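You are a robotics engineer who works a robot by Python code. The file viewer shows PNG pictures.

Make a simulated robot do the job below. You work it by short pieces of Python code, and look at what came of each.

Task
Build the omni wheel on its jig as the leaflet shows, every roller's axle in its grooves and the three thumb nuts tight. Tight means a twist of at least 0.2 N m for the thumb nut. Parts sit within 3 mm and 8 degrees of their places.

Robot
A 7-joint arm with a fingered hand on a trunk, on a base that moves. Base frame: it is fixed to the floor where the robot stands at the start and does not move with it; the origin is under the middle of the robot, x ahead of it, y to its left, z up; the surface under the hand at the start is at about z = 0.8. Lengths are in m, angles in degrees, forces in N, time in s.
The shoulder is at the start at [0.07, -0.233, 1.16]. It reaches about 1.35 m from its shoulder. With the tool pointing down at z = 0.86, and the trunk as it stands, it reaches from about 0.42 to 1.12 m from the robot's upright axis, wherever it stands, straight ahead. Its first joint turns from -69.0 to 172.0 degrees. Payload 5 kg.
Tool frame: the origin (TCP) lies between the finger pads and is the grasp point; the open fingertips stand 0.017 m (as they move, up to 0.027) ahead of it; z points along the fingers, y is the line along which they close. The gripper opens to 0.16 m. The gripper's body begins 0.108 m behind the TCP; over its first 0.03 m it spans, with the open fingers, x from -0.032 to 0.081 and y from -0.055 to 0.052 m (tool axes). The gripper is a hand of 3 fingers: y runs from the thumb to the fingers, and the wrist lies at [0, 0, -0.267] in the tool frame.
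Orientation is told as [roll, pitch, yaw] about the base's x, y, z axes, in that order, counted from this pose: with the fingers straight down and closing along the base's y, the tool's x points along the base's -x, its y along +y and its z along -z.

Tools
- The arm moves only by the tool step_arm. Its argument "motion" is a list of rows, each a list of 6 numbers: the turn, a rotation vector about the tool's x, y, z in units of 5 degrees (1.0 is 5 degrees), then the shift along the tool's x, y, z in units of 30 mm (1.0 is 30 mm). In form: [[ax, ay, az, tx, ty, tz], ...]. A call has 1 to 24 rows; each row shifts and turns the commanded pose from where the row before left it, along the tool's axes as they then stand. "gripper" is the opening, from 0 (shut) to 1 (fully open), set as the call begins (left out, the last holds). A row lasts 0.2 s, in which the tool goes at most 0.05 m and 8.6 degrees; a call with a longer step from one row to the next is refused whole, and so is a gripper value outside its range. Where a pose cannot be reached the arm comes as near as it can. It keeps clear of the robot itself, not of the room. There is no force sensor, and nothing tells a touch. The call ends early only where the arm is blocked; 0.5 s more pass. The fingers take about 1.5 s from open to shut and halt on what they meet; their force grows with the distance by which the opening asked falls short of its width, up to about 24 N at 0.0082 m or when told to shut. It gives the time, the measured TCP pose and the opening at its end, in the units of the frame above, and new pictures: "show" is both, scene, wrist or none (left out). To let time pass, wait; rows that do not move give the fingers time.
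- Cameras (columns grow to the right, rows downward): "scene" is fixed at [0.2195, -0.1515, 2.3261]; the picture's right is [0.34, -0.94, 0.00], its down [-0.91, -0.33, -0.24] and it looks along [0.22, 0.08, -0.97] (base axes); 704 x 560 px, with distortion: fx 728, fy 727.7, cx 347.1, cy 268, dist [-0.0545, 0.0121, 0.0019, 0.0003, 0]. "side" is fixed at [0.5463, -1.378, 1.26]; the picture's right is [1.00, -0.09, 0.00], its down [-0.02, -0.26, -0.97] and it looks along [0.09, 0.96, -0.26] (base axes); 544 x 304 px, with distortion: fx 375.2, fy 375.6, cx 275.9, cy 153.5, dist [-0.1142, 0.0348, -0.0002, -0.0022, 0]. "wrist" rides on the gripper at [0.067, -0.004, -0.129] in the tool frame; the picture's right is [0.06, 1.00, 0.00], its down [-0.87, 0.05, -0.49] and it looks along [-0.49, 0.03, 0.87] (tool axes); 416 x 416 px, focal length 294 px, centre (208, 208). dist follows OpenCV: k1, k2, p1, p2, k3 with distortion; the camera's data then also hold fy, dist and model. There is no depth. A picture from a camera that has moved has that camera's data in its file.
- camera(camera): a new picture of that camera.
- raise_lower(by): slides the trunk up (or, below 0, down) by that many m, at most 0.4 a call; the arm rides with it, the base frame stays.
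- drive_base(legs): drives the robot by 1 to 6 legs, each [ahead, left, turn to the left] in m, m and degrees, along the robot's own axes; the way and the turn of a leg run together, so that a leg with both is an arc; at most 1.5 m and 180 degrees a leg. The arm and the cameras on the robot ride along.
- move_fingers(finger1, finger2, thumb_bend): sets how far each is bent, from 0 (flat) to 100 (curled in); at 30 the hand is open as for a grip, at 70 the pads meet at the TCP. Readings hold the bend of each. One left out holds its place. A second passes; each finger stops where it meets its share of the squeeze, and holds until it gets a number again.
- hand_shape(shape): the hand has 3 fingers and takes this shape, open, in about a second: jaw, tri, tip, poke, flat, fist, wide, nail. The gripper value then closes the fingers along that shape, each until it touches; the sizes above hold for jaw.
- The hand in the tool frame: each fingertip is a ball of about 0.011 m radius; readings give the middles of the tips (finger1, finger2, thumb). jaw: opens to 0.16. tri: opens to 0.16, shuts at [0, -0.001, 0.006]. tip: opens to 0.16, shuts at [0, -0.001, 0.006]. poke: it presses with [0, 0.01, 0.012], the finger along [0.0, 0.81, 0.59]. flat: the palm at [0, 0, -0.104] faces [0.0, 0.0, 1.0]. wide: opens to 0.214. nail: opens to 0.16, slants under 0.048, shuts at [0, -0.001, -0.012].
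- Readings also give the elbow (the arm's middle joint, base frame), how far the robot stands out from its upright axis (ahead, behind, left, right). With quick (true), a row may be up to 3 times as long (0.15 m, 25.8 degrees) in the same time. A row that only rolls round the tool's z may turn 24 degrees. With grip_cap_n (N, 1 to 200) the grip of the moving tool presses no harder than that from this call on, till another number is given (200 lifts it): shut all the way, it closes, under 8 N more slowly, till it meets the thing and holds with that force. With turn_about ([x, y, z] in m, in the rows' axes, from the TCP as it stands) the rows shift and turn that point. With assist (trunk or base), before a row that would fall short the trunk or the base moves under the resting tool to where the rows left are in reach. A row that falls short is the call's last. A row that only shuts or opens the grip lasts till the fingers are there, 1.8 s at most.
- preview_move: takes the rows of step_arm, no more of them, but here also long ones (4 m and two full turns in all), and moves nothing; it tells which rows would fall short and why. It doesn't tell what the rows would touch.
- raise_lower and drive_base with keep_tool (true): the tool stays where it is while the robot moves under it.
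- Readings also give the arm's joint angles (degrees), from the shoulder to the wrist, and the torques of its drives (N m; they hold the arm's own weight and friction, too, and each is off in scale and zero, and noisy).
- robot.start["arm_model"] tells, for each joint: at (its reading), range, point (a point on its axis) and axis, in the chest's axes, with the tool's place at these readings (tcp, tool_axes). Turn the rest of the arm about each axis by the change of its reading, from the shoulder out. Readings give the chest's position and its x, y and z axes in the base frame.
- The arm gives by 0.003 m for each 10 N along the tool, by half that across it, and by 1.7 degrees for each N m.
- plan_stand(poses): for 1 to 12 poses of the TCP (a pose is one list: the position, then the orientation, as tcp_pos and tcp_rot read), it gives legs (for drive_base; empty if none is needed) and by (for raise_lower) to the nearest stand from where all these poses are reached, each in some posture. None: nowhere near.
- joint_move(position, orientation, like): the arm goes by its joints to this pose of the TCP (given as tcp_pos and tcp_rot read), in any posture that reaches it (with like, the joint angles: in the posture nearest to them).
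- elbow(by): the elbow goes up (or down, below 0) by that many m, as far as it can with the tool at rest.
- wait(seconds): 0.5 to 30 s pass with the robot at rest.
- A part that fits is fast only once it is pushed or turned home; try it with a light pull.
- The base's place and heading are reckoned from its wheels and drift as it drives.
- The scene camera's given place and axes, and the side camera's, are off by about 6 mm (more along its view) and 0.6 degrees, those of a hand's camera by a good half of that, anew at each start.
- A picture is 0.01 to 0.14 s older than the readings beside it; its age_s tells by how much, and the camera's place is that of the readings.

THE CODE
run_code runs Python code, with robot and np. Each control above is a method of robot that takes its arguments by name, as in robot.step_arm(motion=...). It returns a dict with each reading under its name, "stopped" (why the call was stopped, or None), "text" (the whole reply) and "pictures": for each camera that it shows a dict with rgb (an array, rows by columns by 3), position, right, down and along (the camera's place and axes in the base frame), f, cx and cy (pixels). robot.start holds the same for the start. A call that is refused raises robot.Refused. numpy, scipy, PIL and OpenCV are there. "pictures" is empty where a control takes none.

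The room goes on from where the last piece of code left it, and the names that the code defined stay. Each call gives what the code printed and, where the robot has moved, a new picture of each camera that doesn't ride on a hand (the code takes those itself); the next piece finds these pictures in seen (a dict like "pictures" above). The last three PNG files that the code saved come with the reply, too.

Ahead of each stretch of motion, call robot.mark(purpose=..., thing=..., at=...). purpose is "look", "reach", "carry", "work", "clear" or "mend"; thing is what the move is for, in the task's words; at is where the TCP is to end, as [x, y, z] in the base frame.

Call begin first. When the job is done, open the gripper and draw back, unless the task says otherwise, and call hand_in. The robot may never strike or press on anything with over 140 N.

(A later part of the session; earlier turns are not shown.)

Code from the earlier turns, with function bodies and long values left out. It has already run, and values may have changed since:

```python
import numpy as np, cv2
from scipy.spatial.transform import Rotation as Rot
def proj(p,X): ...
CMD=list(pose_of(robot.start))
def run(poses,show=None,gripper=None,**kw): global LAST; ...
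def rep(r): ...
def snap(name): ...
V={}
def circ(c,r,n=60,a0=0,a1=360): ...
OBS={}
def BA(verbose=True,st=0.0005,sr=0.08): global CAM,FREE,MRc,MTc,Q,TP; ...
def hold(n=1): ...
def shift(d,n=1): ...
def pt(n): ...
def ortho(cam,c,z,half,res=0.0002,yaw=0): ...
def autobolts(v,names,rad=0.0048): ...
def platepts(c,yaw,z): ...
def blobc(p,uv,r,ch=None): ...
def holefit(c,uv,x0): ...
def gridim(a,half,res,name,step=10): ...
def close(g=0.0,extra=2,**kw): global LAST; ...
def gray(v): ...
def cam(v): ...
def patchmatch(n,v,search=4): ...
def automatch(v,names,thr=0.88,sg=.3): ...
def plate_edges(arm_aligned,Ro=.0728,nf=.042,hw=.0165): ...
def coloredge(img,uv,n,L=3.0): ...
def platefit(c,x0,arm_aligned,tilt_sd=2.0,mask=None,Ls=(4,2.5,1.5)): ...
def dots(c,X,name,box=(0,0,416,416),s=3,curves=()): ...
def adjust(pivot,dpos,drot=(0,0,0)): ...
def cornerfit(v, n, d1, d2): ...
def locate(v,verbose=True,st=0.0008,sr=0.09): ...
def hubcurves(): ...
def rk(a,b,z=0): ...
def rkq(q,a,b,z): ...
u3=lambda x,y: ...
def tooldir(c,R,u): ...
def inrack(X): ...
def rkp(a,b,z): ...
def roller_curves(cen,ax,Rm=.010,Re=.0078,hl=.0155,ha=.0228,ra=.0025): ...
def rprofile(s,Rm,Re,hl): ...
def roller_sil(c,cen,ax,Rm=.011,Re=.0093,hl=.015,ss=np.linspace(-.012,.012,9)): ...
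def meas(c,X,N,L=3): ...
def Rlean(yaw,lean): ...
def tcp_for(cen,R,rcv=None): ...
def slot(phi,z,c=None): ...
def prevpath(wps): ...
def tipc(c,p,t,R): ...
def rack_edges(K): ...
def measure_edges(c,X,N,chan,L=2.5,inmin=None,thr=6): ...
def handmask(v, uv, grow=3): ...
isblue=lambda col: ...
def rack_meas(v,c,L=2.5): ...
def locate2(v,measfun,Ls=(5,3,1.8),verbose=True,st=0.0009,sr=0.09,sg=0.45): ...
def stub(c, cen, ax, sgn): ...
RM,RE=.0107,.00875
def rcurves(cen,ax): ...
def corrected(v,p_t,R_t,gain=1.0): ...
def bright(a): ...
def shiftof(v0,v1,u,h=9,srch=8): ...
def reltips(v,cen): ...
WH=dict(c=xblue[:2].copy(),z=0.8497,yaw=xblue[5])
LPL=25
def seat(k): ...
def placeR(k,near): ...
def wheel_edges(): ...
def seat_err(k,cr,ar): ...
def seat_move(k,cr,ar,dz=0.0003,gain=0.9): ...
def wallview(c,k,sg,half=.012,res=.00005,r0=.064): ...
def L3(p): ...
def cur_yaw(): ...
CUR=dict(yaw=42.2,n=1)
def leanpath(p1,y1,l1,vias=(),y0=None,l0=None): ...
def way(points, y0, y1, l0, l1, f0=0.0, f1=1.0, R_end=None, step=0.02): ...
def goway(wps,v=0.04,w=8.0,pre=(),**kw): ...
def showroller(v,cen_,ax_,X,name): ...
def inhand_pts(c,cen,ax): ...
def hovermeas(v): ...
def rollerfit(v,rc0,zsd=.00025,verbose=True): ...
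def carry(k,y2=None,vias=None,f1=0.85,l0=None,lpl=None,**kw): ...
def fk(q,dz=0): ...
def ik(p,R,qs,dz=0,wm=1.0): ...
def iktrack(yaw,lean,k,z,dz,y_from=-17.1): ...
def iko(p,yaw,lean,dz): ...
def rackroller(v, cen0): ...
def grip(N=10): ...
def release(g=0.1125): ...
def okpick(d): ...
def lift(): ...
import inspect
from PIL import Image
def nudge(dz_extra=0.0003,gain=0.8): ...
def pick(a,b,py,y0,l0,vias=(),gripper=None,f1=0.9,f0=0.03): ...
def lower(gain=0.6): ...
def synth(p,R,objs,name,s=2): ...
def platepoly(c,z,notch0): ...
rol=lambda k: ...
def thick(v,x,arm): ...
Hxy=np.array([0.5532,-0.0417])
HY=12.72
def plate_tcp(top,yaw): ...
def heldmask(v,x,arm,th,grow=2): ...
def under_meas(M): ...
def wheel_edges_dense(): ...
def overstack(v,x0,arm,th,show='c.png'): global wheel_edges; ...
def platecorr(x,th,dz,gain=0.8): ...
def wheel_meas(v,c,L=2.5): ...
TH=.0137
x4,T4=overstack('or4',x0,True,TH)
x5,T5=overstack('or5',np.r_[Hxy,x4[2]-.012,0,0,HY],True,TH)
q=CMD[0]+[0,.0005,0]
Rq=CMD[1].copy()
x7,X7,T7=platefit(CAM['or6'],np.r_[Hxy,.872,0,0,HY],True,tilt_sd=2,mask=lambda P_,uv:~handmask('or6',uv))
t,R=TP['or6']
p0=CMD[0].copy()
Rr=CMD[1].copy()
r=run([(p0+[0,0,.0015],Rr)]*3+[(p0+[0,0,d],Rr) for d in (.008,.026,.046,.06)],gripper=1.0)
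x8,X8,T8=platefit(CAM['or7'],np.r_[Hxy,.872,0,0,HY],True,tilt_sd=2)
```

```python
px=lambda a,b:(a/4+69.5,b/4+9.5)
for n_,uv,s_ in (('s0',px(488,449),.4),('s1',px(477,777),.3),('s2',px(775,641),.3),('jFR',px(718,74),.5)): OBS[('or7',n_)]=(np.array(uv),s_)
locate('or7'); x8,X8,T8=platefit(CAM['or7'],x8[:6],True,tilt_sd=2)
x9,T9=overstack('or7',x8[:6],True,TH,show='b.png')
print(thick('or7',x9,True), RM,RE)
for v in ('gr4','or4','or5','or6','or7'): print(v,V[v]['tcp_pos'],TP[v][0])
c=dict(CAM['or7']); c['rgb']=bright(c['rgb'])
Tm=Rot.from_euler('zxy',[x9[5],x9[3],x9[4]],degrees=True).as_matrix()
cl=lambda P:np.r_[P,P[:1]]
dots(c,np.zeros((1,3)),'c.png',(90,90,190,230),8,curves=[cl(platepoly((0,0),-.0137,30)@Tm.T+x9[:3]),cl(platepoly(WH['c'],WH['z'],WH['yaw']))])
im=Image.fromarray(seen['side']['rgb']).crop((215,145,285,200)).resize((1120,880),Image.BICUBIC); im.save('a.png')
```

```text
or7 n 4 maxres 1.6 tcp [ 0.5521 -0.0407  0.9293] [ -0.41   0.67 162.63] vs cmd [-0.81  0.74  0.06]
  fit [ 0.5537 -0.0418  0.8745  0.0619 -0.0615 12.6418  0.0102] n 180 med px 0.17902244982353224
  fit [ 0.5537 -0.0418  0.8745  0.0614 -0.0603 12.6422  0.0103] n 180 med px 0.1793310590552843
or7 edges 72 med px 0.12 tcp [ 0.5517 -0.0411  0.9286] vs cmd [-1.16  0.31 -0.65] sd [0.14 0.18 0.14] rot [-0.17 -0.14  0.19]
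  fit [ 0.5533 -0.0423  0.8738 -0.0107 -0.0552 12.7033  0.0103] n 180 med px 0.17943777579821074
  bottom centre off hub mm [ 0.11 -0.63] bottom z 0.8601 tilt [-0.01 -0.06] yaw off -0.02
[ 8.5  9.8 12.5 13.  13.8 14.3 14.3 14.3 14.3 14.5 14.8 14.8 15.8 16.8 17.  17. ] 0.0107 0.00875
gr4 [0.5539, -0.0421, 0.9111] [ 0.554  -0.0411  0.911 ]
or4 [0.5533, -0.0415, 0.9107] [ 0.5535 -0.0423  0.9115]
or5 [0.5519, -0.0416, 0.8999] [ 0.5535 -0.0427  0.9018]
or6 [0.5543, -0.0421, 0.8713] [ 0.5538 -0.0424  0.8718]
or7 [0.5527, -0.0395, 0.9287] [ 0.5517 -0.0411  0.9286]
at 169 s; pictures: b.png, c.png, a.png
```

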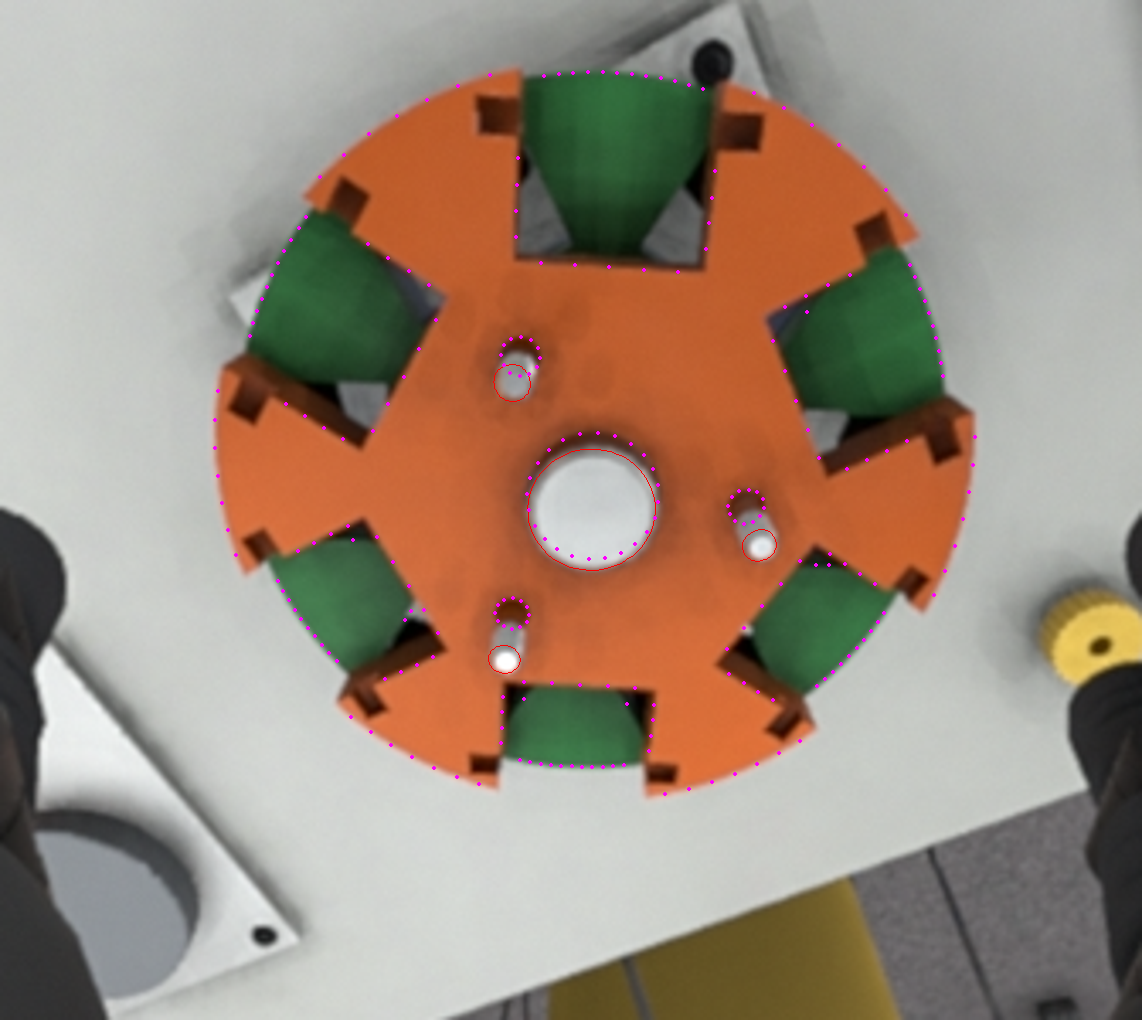

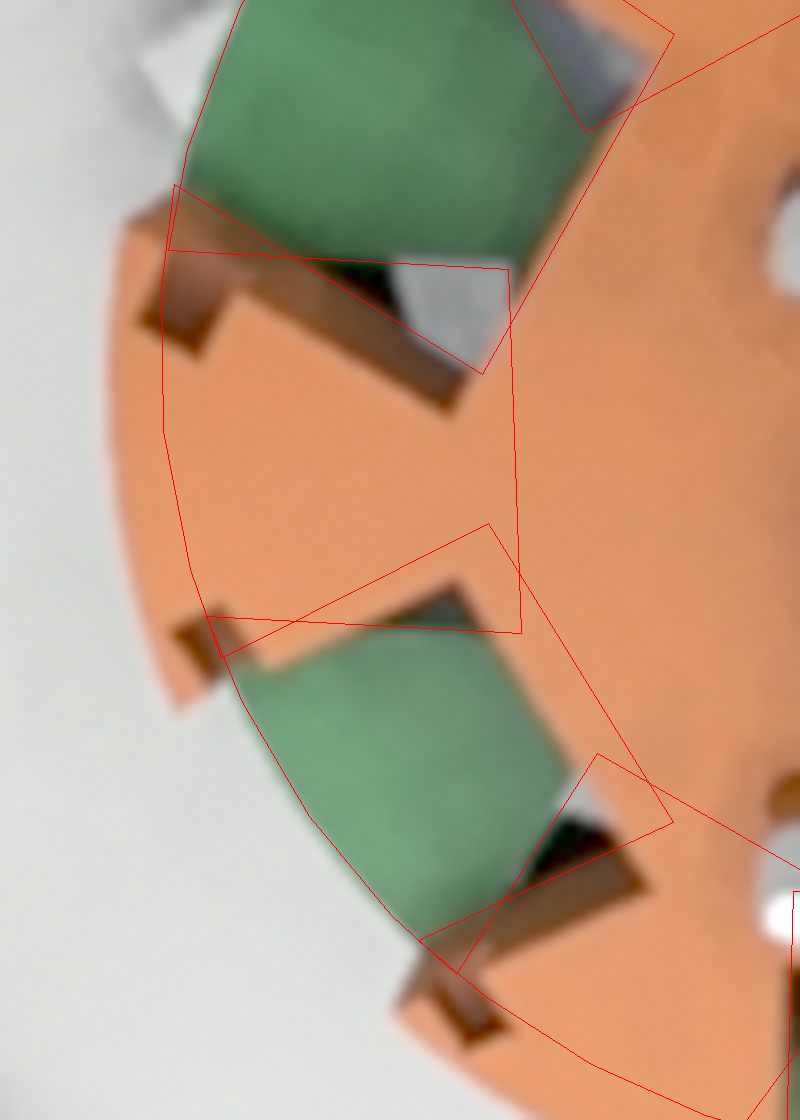

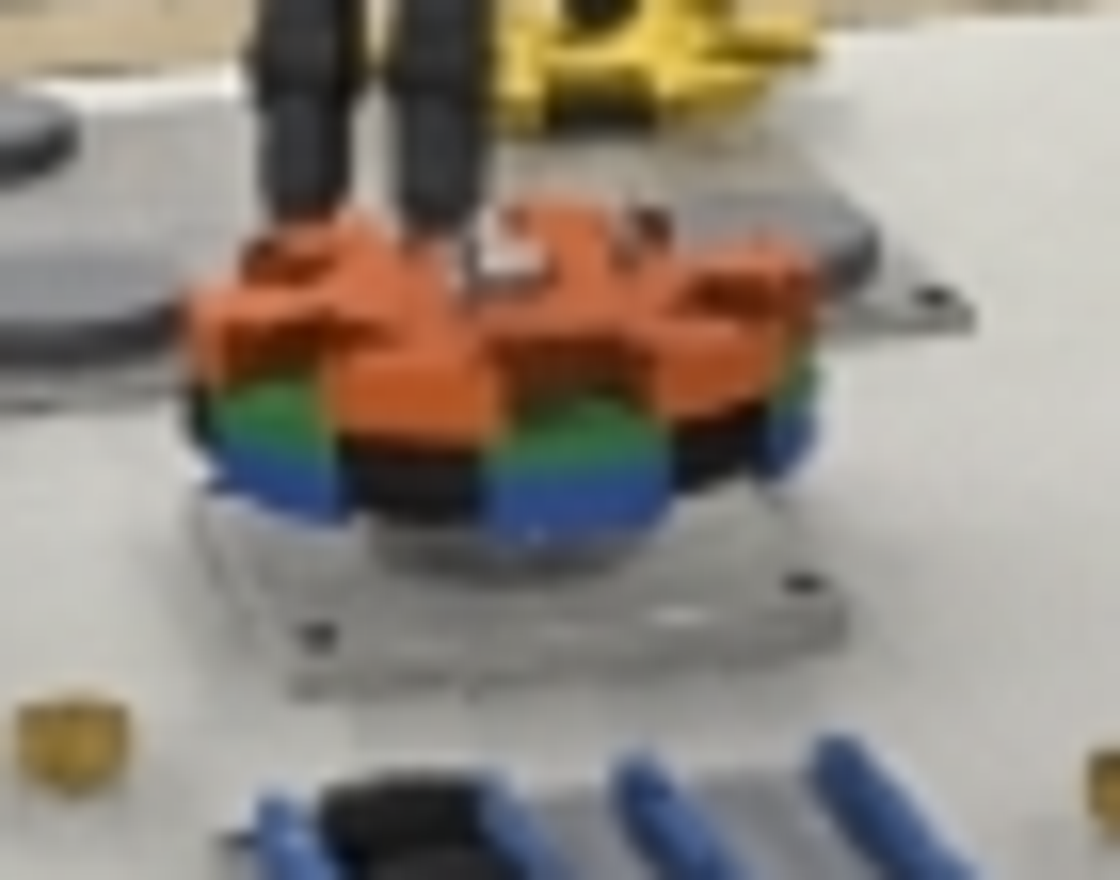

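```python
WHG=dict(WH); WH.update(c=np.array([0.5535,-0.0420]),z=0.8738,yaw=42.67,col='orange')
c,X=locate2('or7',wheel_meas)
CUR['dest']=tcp_for(seat(2),Rlean(252.67,LPL))
d=pick(0.038,-0.0215,192.55,162.65,0,vias=[(0.575,-0.12,0.945),(0.62,-0.28,0.92)],gripper=0.1125)
if okpick(d): grip()
```

```text
or7 edges 180 med px 0.23 tcp [ 0.5519 -0.0408  0.9286] vs cmd [-1.    0.61 -0.59] sd [0.1  0.11 0.11] rot [-0.13 -0.14  0.16]
t 171.7 tcp [0.6318, -0.349, 0.8498] [23.2, -0.2, -167.4] err mm [ 2.1 -1.7 -0. ] w 0.0215 bend [67.0, 66.0, 64.0]
  tips [[0.015, 0.0181, 0.0065], [-0.0151, 0.0185, 0.0064], [-0.0008, -0.0235, 0.0045]]
  q [95.4, 34.0, -134.5, 113.1, -71.4, -21.4, -113.2] tau [31.4, 0.07, 8.95, 4.35, -0.82, -0.4, 0.16]
r7a edges 99 med px 0.21 tcp [ 0.6314 -0.349   0.8501] vs cmd [ 1.63 -1.74  0.29] sd [0.12 0.15 0.21] rot [-0.18  0.11 -0.2 ]
  roller along 0.28 sideways [0.1  0.12] 12
r7b edges 85 med px 0.19 tcp [ 0.6296 -0.3467  0.8327] vs cmd [ 0.64 -0.58  2.02] sd [0.14 0.11 0.16] rot [-0.21 -0.27 -0.06]
  off target [-0.34  0.47  0.85] tau [31.19, -0.7, 9.1, 4.44, -0.56, -0.34, -0.08]
  tips rel [[14.9, -13.8, 17.7], [-15.1, -12.9, 17.3], [-0.3, 24.9, 2.6]]
t 174.3 tcp [0.6286, -0.3463, 0.833] [23.2, 0.4, -167.4] err mm [-0.4 -0.2  2.3] w 0.0113 bend [67.0, 67.0, 67.0]
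  tips [[0.0149, 0.016, 0.006], [-0.015, 0.016, 0.0076], [-0.0005, -0.0167, 0.0049]]
  q [93.7, 33.7, -134.7, 112.2, -70.3, -23.0, -113.2] tau [29.99, -0.69, 8.94, 5.18, -0.41, 0.08, 0.06]
r7c edges 85 med px 0.18 tcp [ 0.6295 -0.3464  0.8325] vs cmd [ 0.51 -0.33  1.8 ] sd [0.13 0.14 0.18] rot [-0.23 -0.34 -0.01]
  tips rel [[14.6, -9.4, 15.8], [-15.3, -10.1, 14.1], [-0.8, 21.1, 3.8]]
  roller in hand [-0.53  0.67 16.65] yaw,tilt,ds,db [-0.47 -0.01  0.82  0.08] res [-0.7, -0.0, -0.0, None, 0.0, -0.0, -0.2, -0.1]
  width over expected -0.1 in groove 0.55
at 174 s; pictures: scene, side, a.png
```

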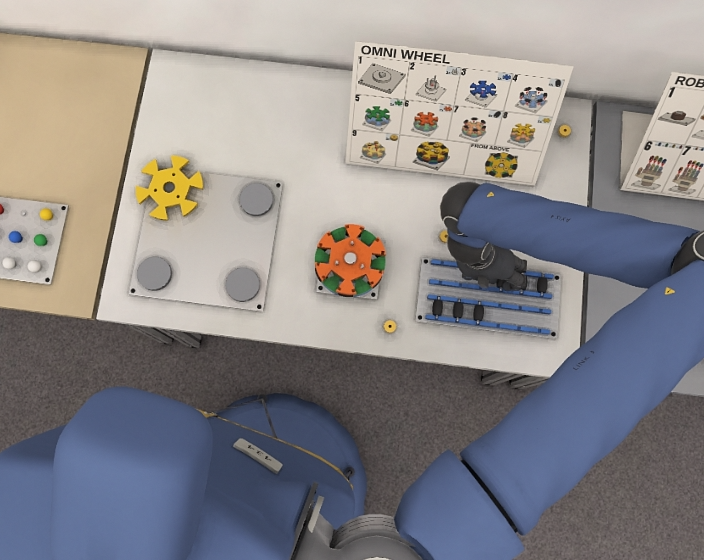

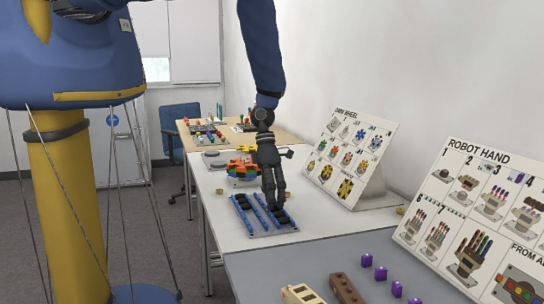

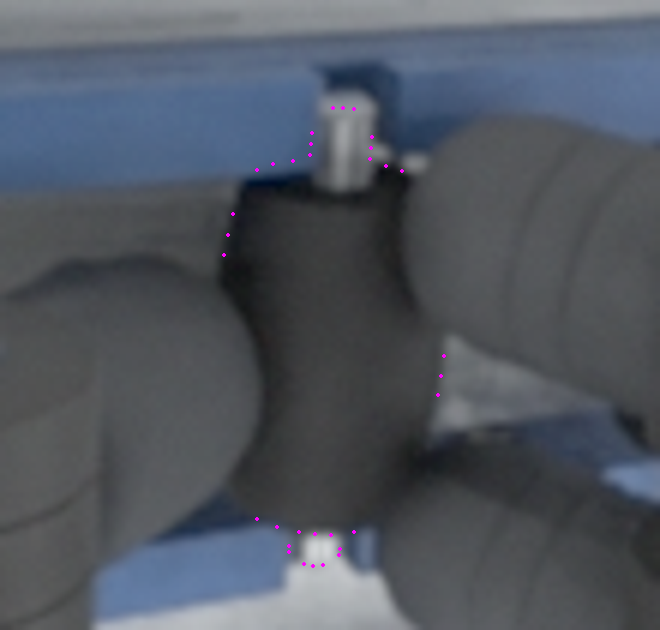

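```python
def okpick(d): return d is not None and abs(d[0])<1.4 and abs(d[1])<1.4 and -1.0<d[2]<0.55
src=inspect.getsource(pick).replace("pk[2]-.0011-","pk[2]-.0015-"); exec(src); PICKSRC=src
robot.mark(purpose='mend',thing='roller',at=L3(CUR['pk']))
q=CMD[0]+[0.0003,-0.0003,-.0013]; Rq=CMD[1].copy()
r=run(hold(1)+[(q,Rq)]*2,gripper=0.105); v='r7b'; snap(v); c,X=locate2(v,rack_meas); d=(TP[v][0]-CUR['pk'])*1000; print(d.round(2)); reltips(v,CUR['cen'])
if okpick(d): grip()
```

```text
r7b edges 82 med px 0.14 tcp [ 0.6297 -0.3465  0.8318] vs cmd [ 0.38 -0.1   2.43] sd [0.17 0.15 0.2 ] rot [-0.21 -0.29 -0.02]
[-0.3   0.65 -0.04]
  tips rel [[14.5, -13.3, 14.8], [-14.6, -13.1, 14.5], [-0.5, 23.0, 3.3]]
t 177.0 tcp [0.6306, -0.3459, 0.8317] [23.3, 0.3, -167.4] err mm [1.3 0.5 2.3] w 0.012 bend [67.0, 66.0, 67.0]
  tips [[0.0148, 0.0172, 0.0074], [-0.0148, 0.0176, 0.0072], [0.0004, -0.0175, 0.0036]]
  q [93.6, 33.6, -134.7, 111.9, -70.3, -22.8, -113.4] tau [30.18, -1.24, 9.6, 4.6, -0.24, -0.17, -0.04]
r7c edges 90 med px 0.15 tcp [ 0.63   -0.3461  0.8317] vs cmd [0.72 0.27 2.3 ] sd [0.12 0.12 0.16] rot [-0.27 -0.16 -0.02]
  tips rel [[15.1, -10.8, 14.1], [-14.5, -11.2, 14.3], [0.7, 22.5, 3.9]]
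  roller in hand [-0.5   1.01 15.98] yaw,tilt,ds,db [-0.75  0.    0.35  0.29] res [-0.2, 0.0, -0.3, 0.6, 0.2, -0.2, -0.2, -0.2]
  width over expected -0.3 in groove 0.68
at 177 s; pictures: scene, side, a.png
```

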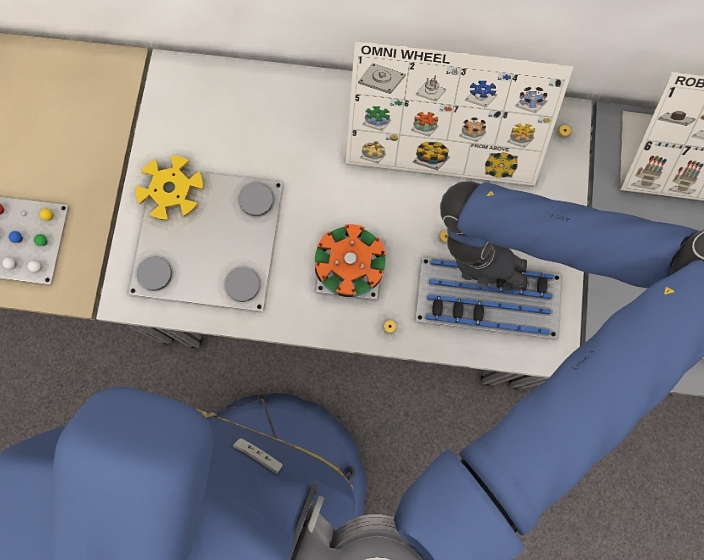

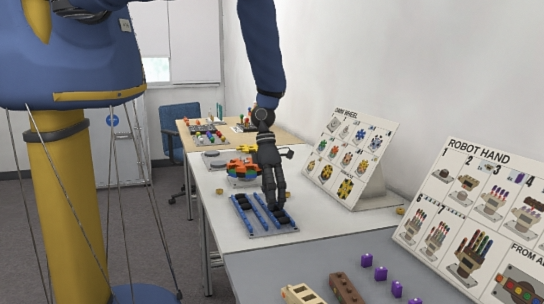

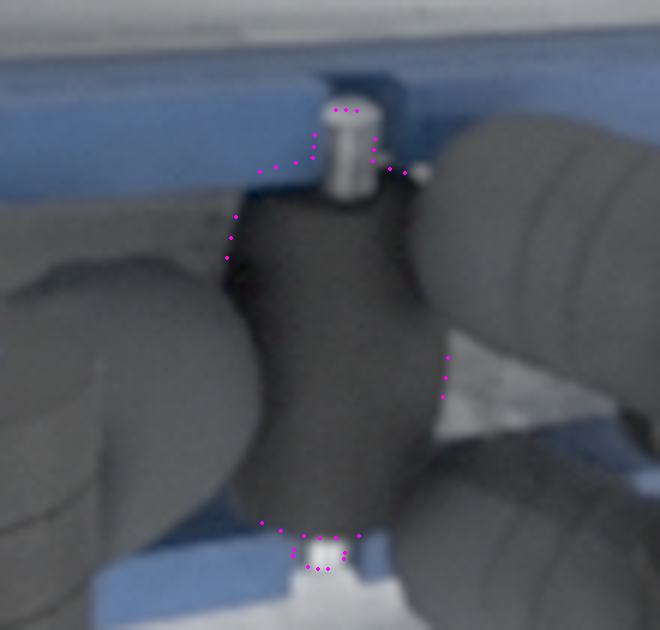

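```python
ok=lift(); print(ok)
if ok: e=carry(2,y2=252.67,vias=[(0.59,-0.27,0.905),(0.495,-0.10,0.935),(0.48,-0.025,0.93)])
```

```text
t 178.3 tcp [0.6287, -0.3468, 0.8379] [23.0, 0.3, -167.5] err mm [-0.8  0.3  0.5] w 0.0118 bend [67.0, 67.0, 67.0]
  tips [[0.0148, 0.0172, 0.0074], [-0.0148, 0.0176, 0.0072], [0.0004, -0.0175, 0.0036]]
  q [94.2, 34.1, -134.5, 112.6, -70.5, -22.6, -113.4] tau [30.59, -1.26, 10.51, 3.86, -0.66, -0.24, 0.12]
r7g edges 85 med px 0.16 tcp [ 0.63   -0.3469  0.8376] vs cmd [0.49 0.26 0.23] sd [0.14 0.17 0.2 ] rot [-0.03 -0.2  -0.03]
  roller in hand [-0.59  0.61 15.93] yaw,tilt,ds,db [0.65 0.03 0.65 0.16] res [0.2, 0.4, -0.1, 1.1, 0.0, -0.2, -0.2, -0.4]
  tips closed by mm 0.16
True
t 181.5 tcp [0.486, -0.0191, 0.8983] [25.0, -0.2, -107.7] err mm [ 0.4  1.1 -0.5] w 0.0118 bend [67.0, 67.0, 67.0]
  tips [[0.0148, 0.0172, 0.0074], [-0.0148, 0.0176, 0.0072], [0.0004, -0.0175, 0.0036]]
  q [99.0, -7.7, -135.8, 132.2, -71.6, -34.1, -113.0] tau [28.02, 1.61, 7.16, 6.0, -0.8, -0.18, -0.14]
r7d edges 78 med px 0.29 tcp [ 0.486  -0.0195  0.8991] vs cmd [0.38 0.65 0.31] sd [0.15 0.14 0.25] rot [-0.15 -0.01 -0.32]
  roller in hand [-0.46  0.5  15.92] yaw,tilt,ds,db [ 0.36 -0.06  0.04  0.12] res [-0.3, -0.4, 0.1, -0.7, -0.5, 0.1, 0.0, 0.1]
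  radial,along,up,yaw,tilt [-0.08 -0.79 13.78 -0.67  0.04]
at 182 s; pictures: scene, side, a.png, b.png
```

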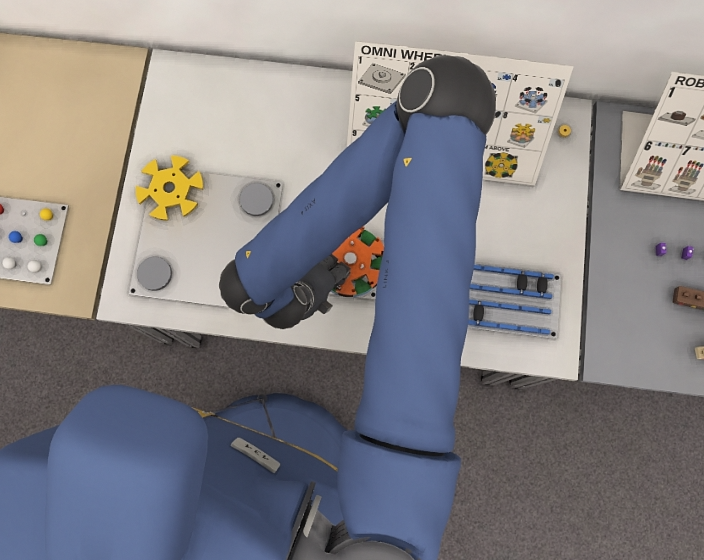

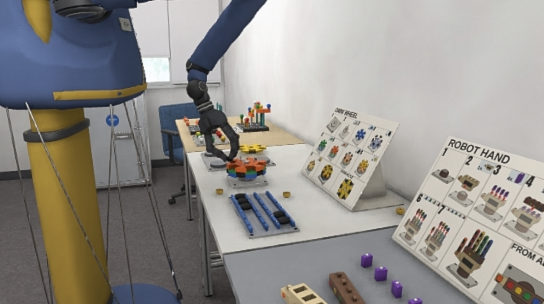

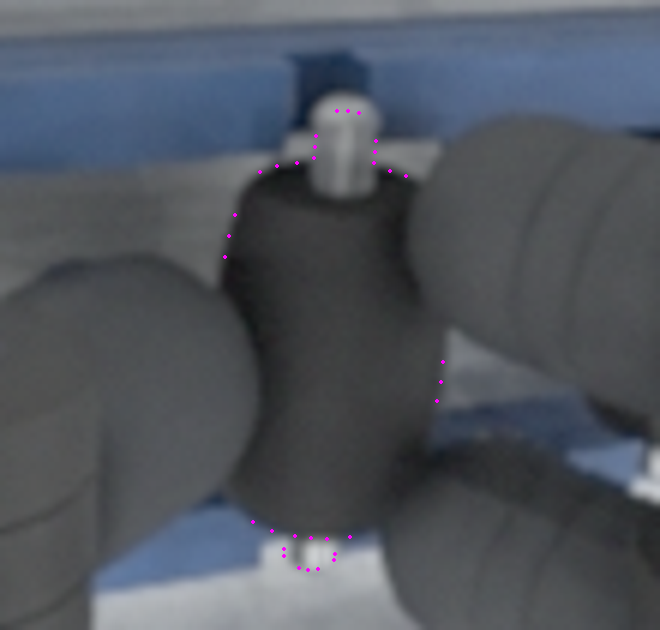

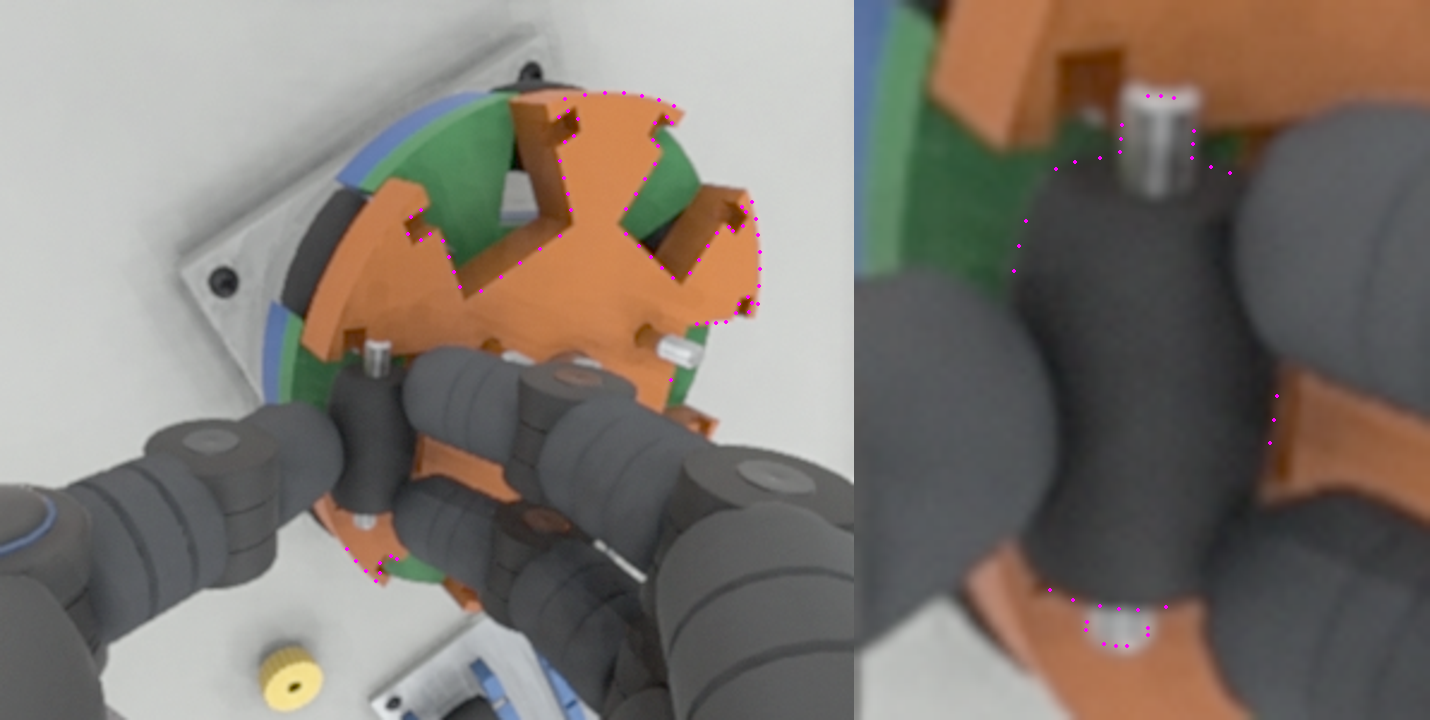

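```python
e=lower(0.6)
```

```text
t 182.8 tcp [0.4854, -0.0212, 0.8858] [25.0, -0.2, -106.8] err mm [-0.  -0.5  0.9] w 0.0109 bend [68.0, 68.0, 67.0]
  tips [[0.0151, 0.0148, 0.0058], [-0.015, 0.0136, 0.0059], [0.0004, -0.0136, 0.0023]]
  q [98.4, -7.9, -136.9, 131.8, -70.7, -35.3, -114.1] tau [26.36, 2.57, 6.51, 5.72, -0.21, -0.06, 0.05]
r7e edges 81 med px 0.24 tcp [ 0.4844 -0.0205  0.887 ] vs cmd [-0.98  0.18  2.1 ] sd [0.14 0.13 0.22] rot [-0.13  0.05  0.03]
  by hand pose: radial,along,up [1.14 0.5  1.69]
at 183 s; pictures: scene, side, c.png
```

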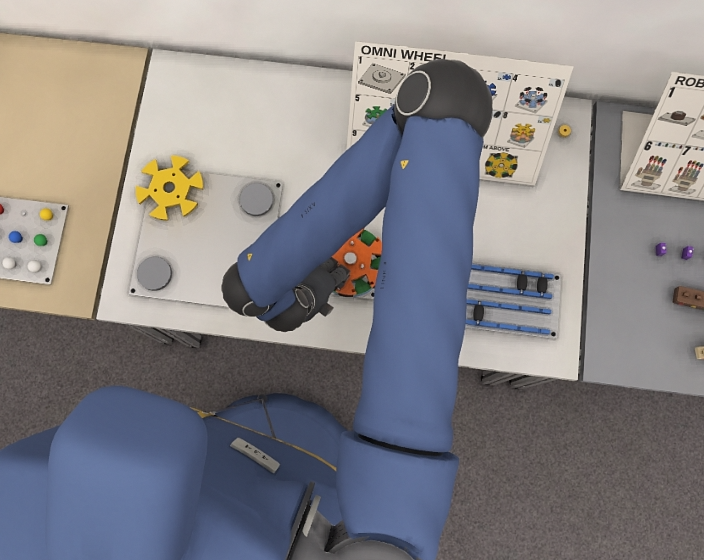

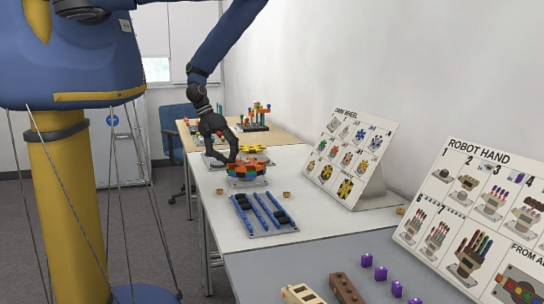

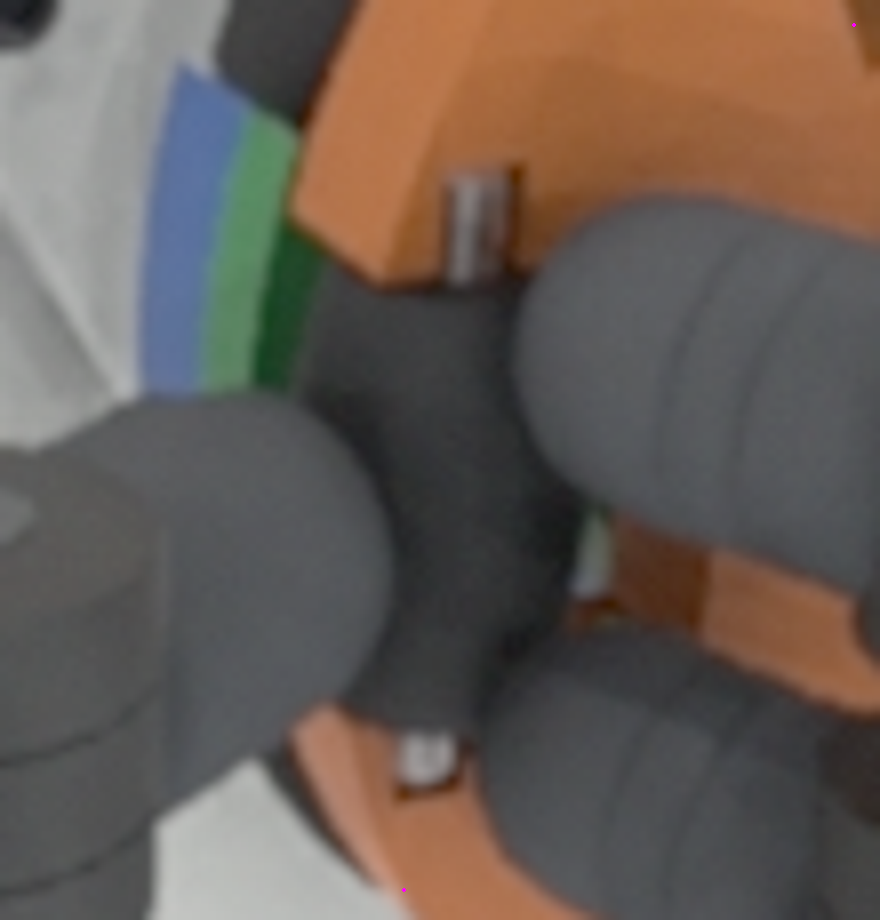

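```python
release()
```

```text
r7f edges 84 med px 0.28 tcp [ 0.4736 -0.0162  0.9108] vs cmd [-0.33  0.91  0.91] sd [0.19 0.17 0.28] rot [-0.08  0.13  0.1 ]
at 185 s; pictures: scene, side, c.png
```

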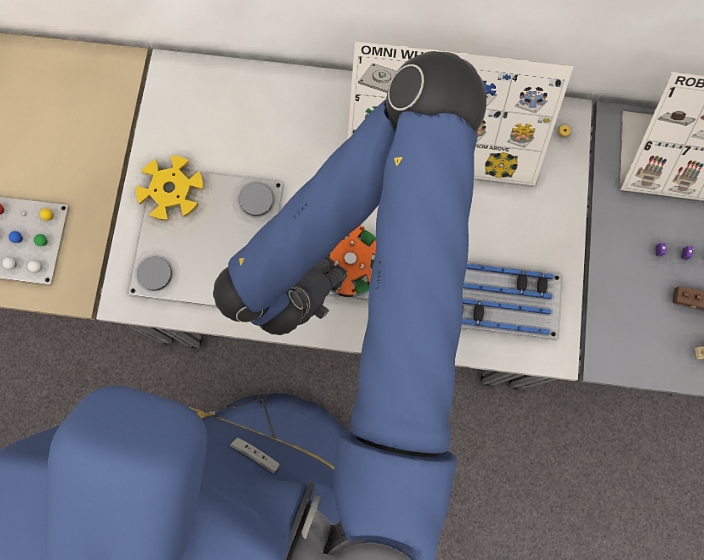

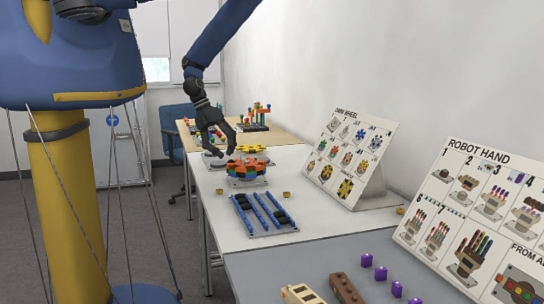

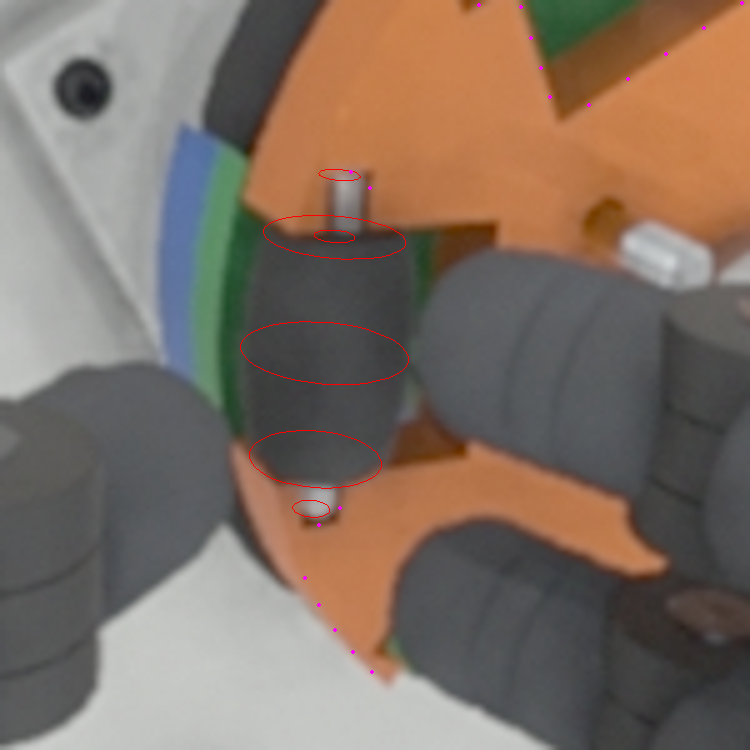

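```python
CUR['dest']=tcp_for(seat(1),Rlean(192.67,LPL))
d=pick(0.038,-0.0645,192.55,CUR['y2'],LPL,vias=[(0.475,-0.025,0.94),(0.51,-0.12,0.94),(0.62,-0.34,0.905)])
if okpick(d): grip()
```

```text
t 187.9 tcp [0.6387, -0.3888, 0.8496] [22.9, -0.1, -167.6] err mm [-0.4  0.4 -0.2] w 0.0188 bend [66.0, 66.0, 65.0]
  tips [[0.0152, 0.0188, 0.0058], [-0.0153, 0.019, 0.0064], [0.0002, -0.0223, 0.005]]
  q [94.8, 38.8, -133.8, 111.4, -70.6, -22.7, -119.1] tau [30.63, -0.28, 9.88, 3.94, -0.62, -0.25, 0.03]
r8a edges 94 med px 0.2 tcp [ 0.6403 -0.3891  0.8491] vs cmd [ 1.28  0.1  -0.73] sd [0.13 0.12 0.2 ] rot [ 0.01  0.24 -0.14]
  roller along 0.9 sideways [0.   0.24] 12
r8b edges 87 med px 0.17 tcp [ 0.6398 -0.3888  0.8324] vs cmd [0.65 0.34 1.9 ] sd [0.14 0.13 0.19] rot [ 0.02  0.17 -0.17]
  off target [-0.12  0.28  0.58] tau [30.84, -0.53, 9.46, 4.14, -0.49, -0.37, 0.0]
  tips rel [[15.1, -12.4, 16.8], [-15.4, -12.8, 16.4], [-0.4, 24.5, 3.6]]
at 189 s; pictures: scene, side
```

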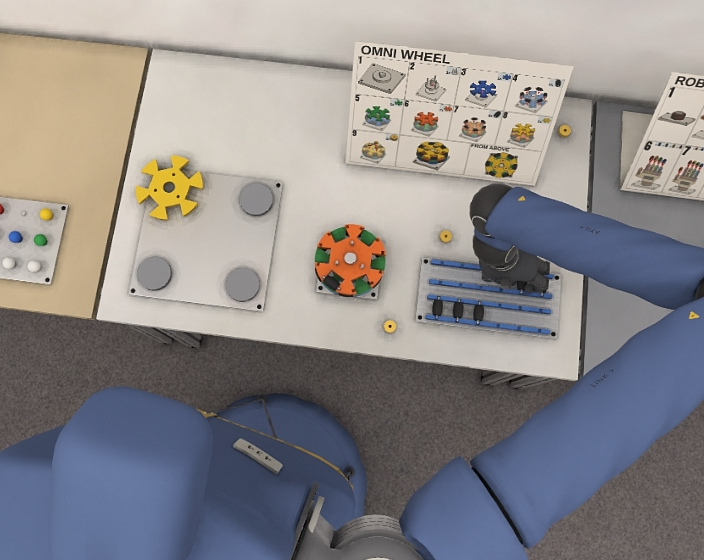

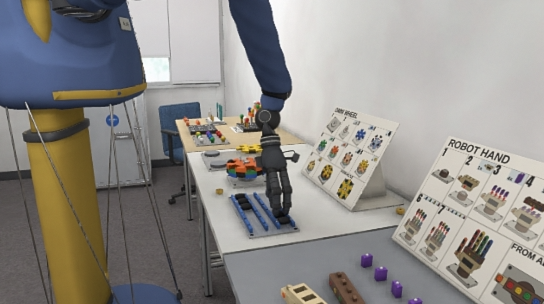

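```python
r=run(shift([0,0,-.0009])); grip()
if CUR['rc'][2]<.0162:
    ok=lift(); print(ok)
    if ok: e=carry(1,y2=192.67,vias=[(0.62,-0.31,0.905),(0.565,-0.11,0.945),(0.54,0.02,0.945)])
```

```text
t 190.6 tcp [0.6402, -0.3888, 0.832] [23.0, 0.1, -167.4] err mm [1.  0.3 2.4] w 0.0119 bend [67.0, 67.0, 67.0]
  tips [[0.0148, 0.0172, 0.0066], [-0.0155, 0.017, 0.0056], [0.0005, -0.0174, 0.0046]]
  q [93.1, 38.3, -133.9, 110.1, -69.5, -23.8, -119.5] tau [29.36, -0.79, 8.94, 4.46, -0.26, -0.02, 0.0]
r8c edges 85 med px 0.15 tcp [ 0.64   -0.3888  0.8316] vs cmd [0.79 0.35 1.97] sd [0.17 0.16 0.22] rot [-0.03  0.05 -0.15]
  tips rel [[14.9, -11.3, 14.7], [-15.4, -10.7, 15.5], [0.6, 21.4, 3.0]]
  roller in hand [-1.22  1.36 15.66] yaw,tilt,ds,db [ 0.72  0.06 -0.09  0.14] res [-0.2, -0.2, -0.1, 0.2, 0.3, -0.2, -0.1, 0.2]
  width over expected -0.9 in groove -0.24
t 192.0 tcp [0.6404, -0.3886, 0.8388] [22.9, 0.0, -167.5] err mm [1.3 0.3 1.2] w 0.0112 bend [67.0, 67.0, 67.0]
  tips [[0.0148, 0.0172, 0.0066], [-0.0155, 0.017, 0.0056], [0.0005, -0.0174, 0.0046]]
  q [93.7, 38.6, -133.7, 110.7, -70.0, -23.4, -119.4] tau [30.07, -1.36, 10.21, 3.88, -0.73, -0.35, -0.05]
r8g edges 84 med px 0.18 tcp [ 0.6394 -0.3885  0.8385] vs cmd [0.31 0.35 0.89] sd [0.14 0.11 0.2 ] rot [ 0.05  0.19 -0.11]
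  roller in hand [-0.94  0.75 15.63] yaw,tilt,ds,db [1.37 0.03 0.57 0.01] res [None, 0.1, -0.1, 0.6, 0.2, -0.1, -0.2, -0.3]
  tips closed by mm -0.0
True
t 195.5 tcp [0.5395, 0.0288, 0.8991] [24.9, 0.0, -167.4] err mm [0.7 1.  0.7] w 0.0104 bend [68.0, 67.0, 67.0]
  tips [[0.015, 0.015, 0.0065], [-0.0152, 0.0156, 0.0074], [0.0006, -0.0155, 0.0037]]
  q [99.8, -8.7, -129.0, 111.1, -73.2, 1.0, -77.1] tau [31.35, 2.53, 10.63, 2.58, -0.85, 0.21, 0.17]
r8d edges 80 med px 0.26 tcp [0.5392 0.0293 0.8993] vs cmd [0.44 1.56 0.91] sd [0.13 0.18 0.25] rot [ 0.07 -0.02  0.06]
  roller in hand [ 0.25  0.29 15.66] yaw,tilt,ds,db [-1.57 -0.   -0.41 -0.08] res [-0.0, 0.0, 1.1, -0.1, -0.3, 0.1, 0.9, -0.0]
  radial,along,up,yaw,tilt [ 1.85 -1.97 14.17  1.47  0.63]
at 195 s; pictures: scene, side, a.png, b.png
```

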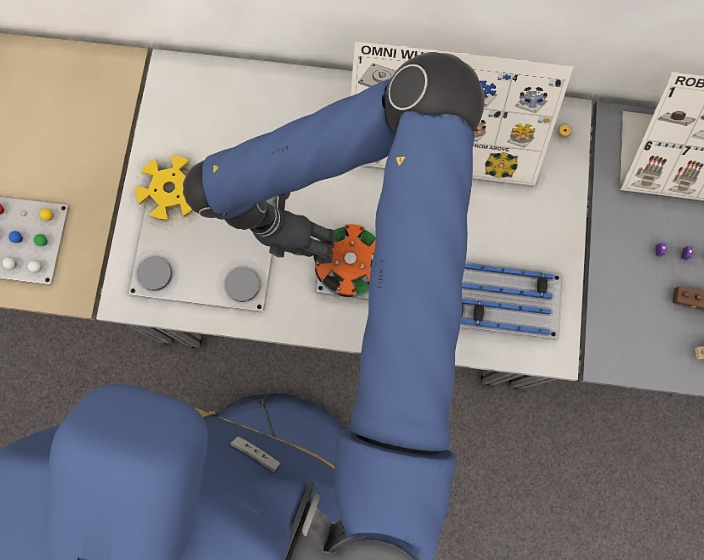

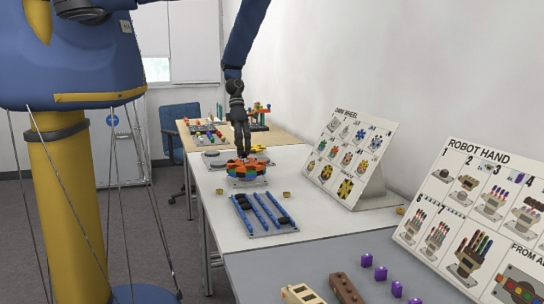

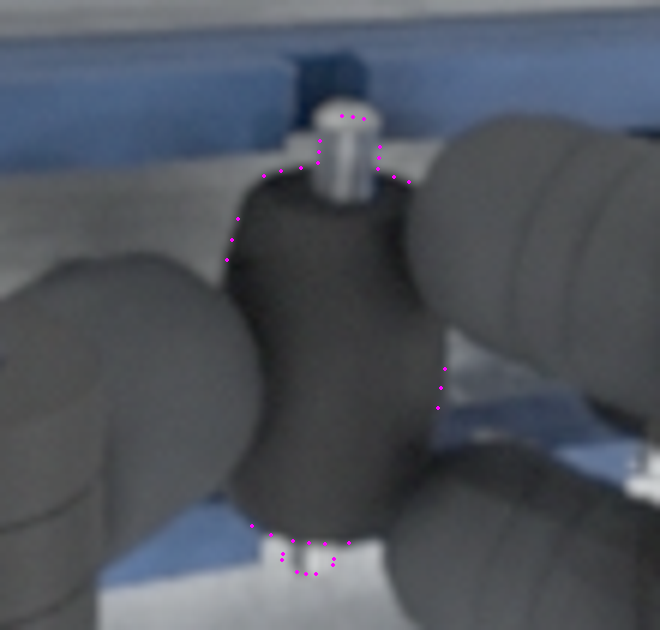

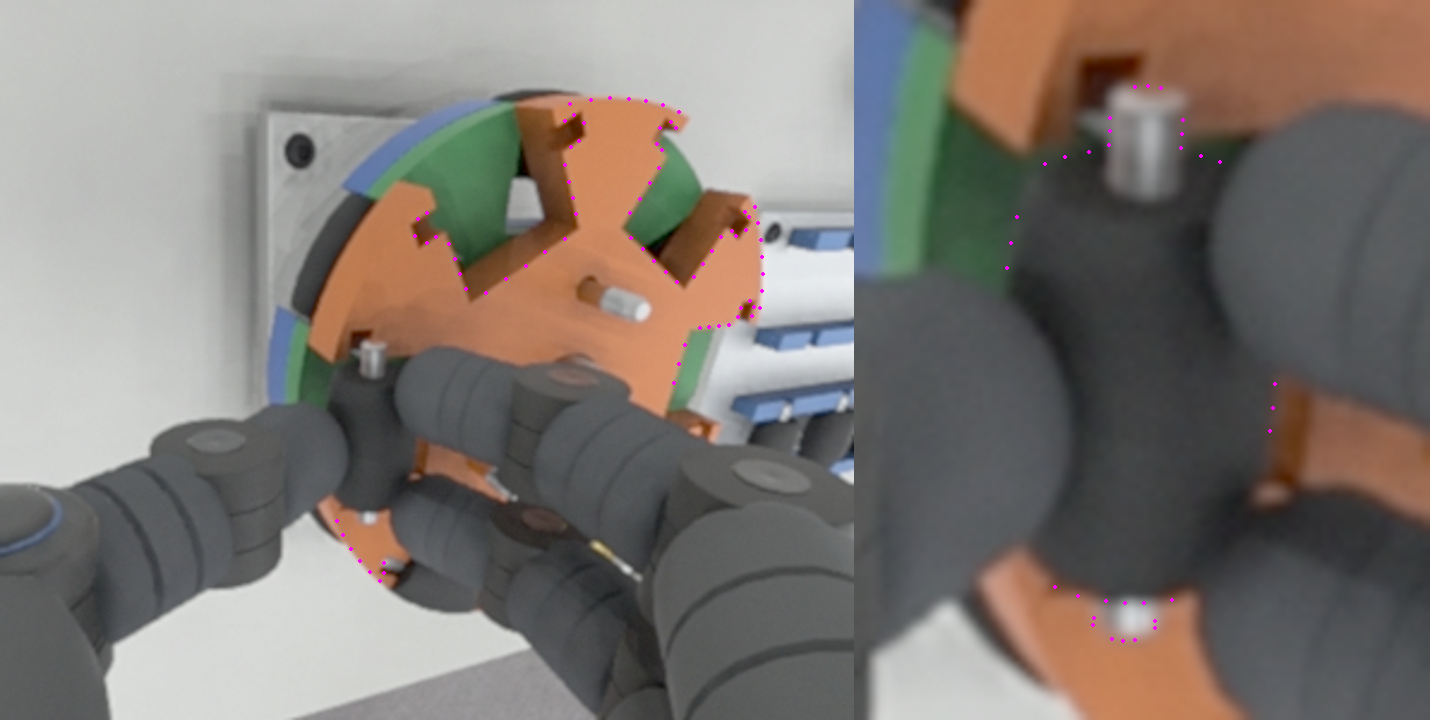

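```python
def closed(v0,v1): return (shiftof(v0,v1,(160,184),10,8)[0]-shiftof(v0,v1,(287,219),8,8)[0])*0.48
dw=closed('r8g','r8d'); print(dw, closed('r4c','r4g'),closed('r7g','r7d'),closed('r7g','r7e'))
rc0=CUR['rc'].copy(); rc0[2]+=max(dw-.2,0)/1.4*1e-3
for z in (.00025,.001):
    cr,ar=rollerfit('r8d',rc0,zsd=z); print(np.round(seat_err(1,cr,ar),2))
c=dict(CAM['r8d']); c['rgb']=bright(c['rgb']); dots(c,inhand_pts(c,cr,ar)[0],'b.png',(175,130,255,230),8)
```

```text
1.8623999999999998 1.4928 0.20640000000000003 4.032
  roller in hand [-0.38  0.36 16.83] yaw,tilt,ds,db [-1.6   0.01 -0.29 -0.03] res [-0.1, 0.0, 0.8, -0.1, -0.3, 0.1, 0.7, -0.2]
[ 1.29 -1.34 13.14  1.51  0.63]
  roller in hand [-0.45  0.38 17.03] yaw,tilt,ds,db [-1.6   0.02 -0.23  0.01] res [-0.2, 0.0, 0.9, -0.1, -0.3, 0.1, 0.6, -0.2]
[ 1.19 -1.27 12.96  1.51  0.63]
at 195 s; pictures: b.png
```

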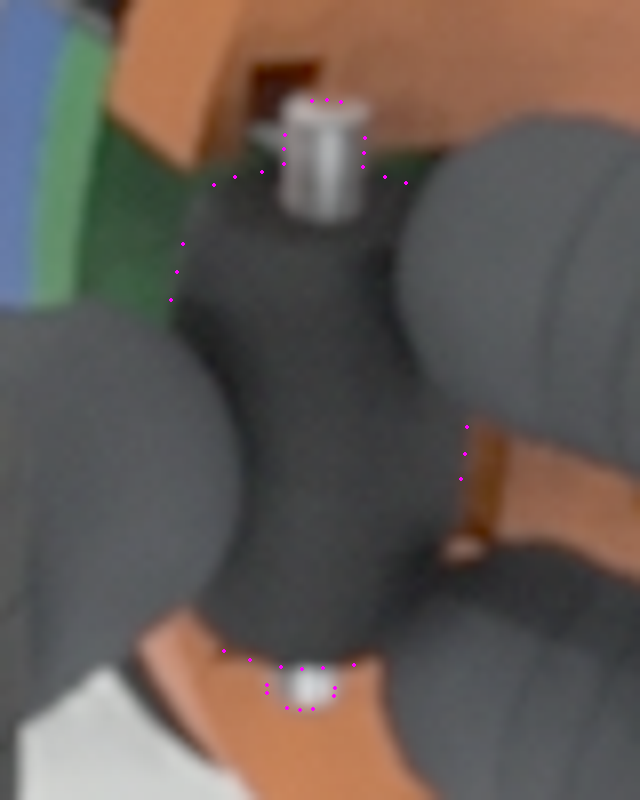

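```python
cr,ar=rollerfit('r8d',rc0,zsd=.0004); CUR.update(cr=cr,ar=ar,rin=TP['r8d'][1].T@(cr-TP['r8d'][0]))
e=lower(0.68)
```

```text
roller in hand [-0.39  0.36 16.86] yaw,tilt,ds,db [-1.6   0.01 -0.29 -0.02] res [-0.1, 0.0, 0.8, -0.1, -0.3, 0.1, 0.7, -0.2]
t 196.9 tcp [0.5389, 0.0268, 0.8878] [25.3, 0.1, -168.7] err mm [0.7 0.1 2.6] w 0.0088 bend [69.0, 69.0, 68.0]
  tips [[0.0155, 0.0132, 0.0052], [-0.0152, 0.0148, 0.0057], [-0.0003, -0.0131, 0.0032]]
  q [98.6, -8.9, -129.6, 109.9, -73.2, 0.8, -76.3] tau [29.56, 2.4, 8.82, 2.3, -0.57, 0.37, 0.02]
r8e edges 85 med px 0.28 tcp [0.5383 0.0275 0.8872] vs cmd [0.09 0.72 1.99] sd [0.15 0.17 0.32] rot [ 0.18 -0.17  0.26]
  by hand pose: radial,along,up [-0.3   0.05  0.98]
at 197 s; pictures: scene, side, c.png
```

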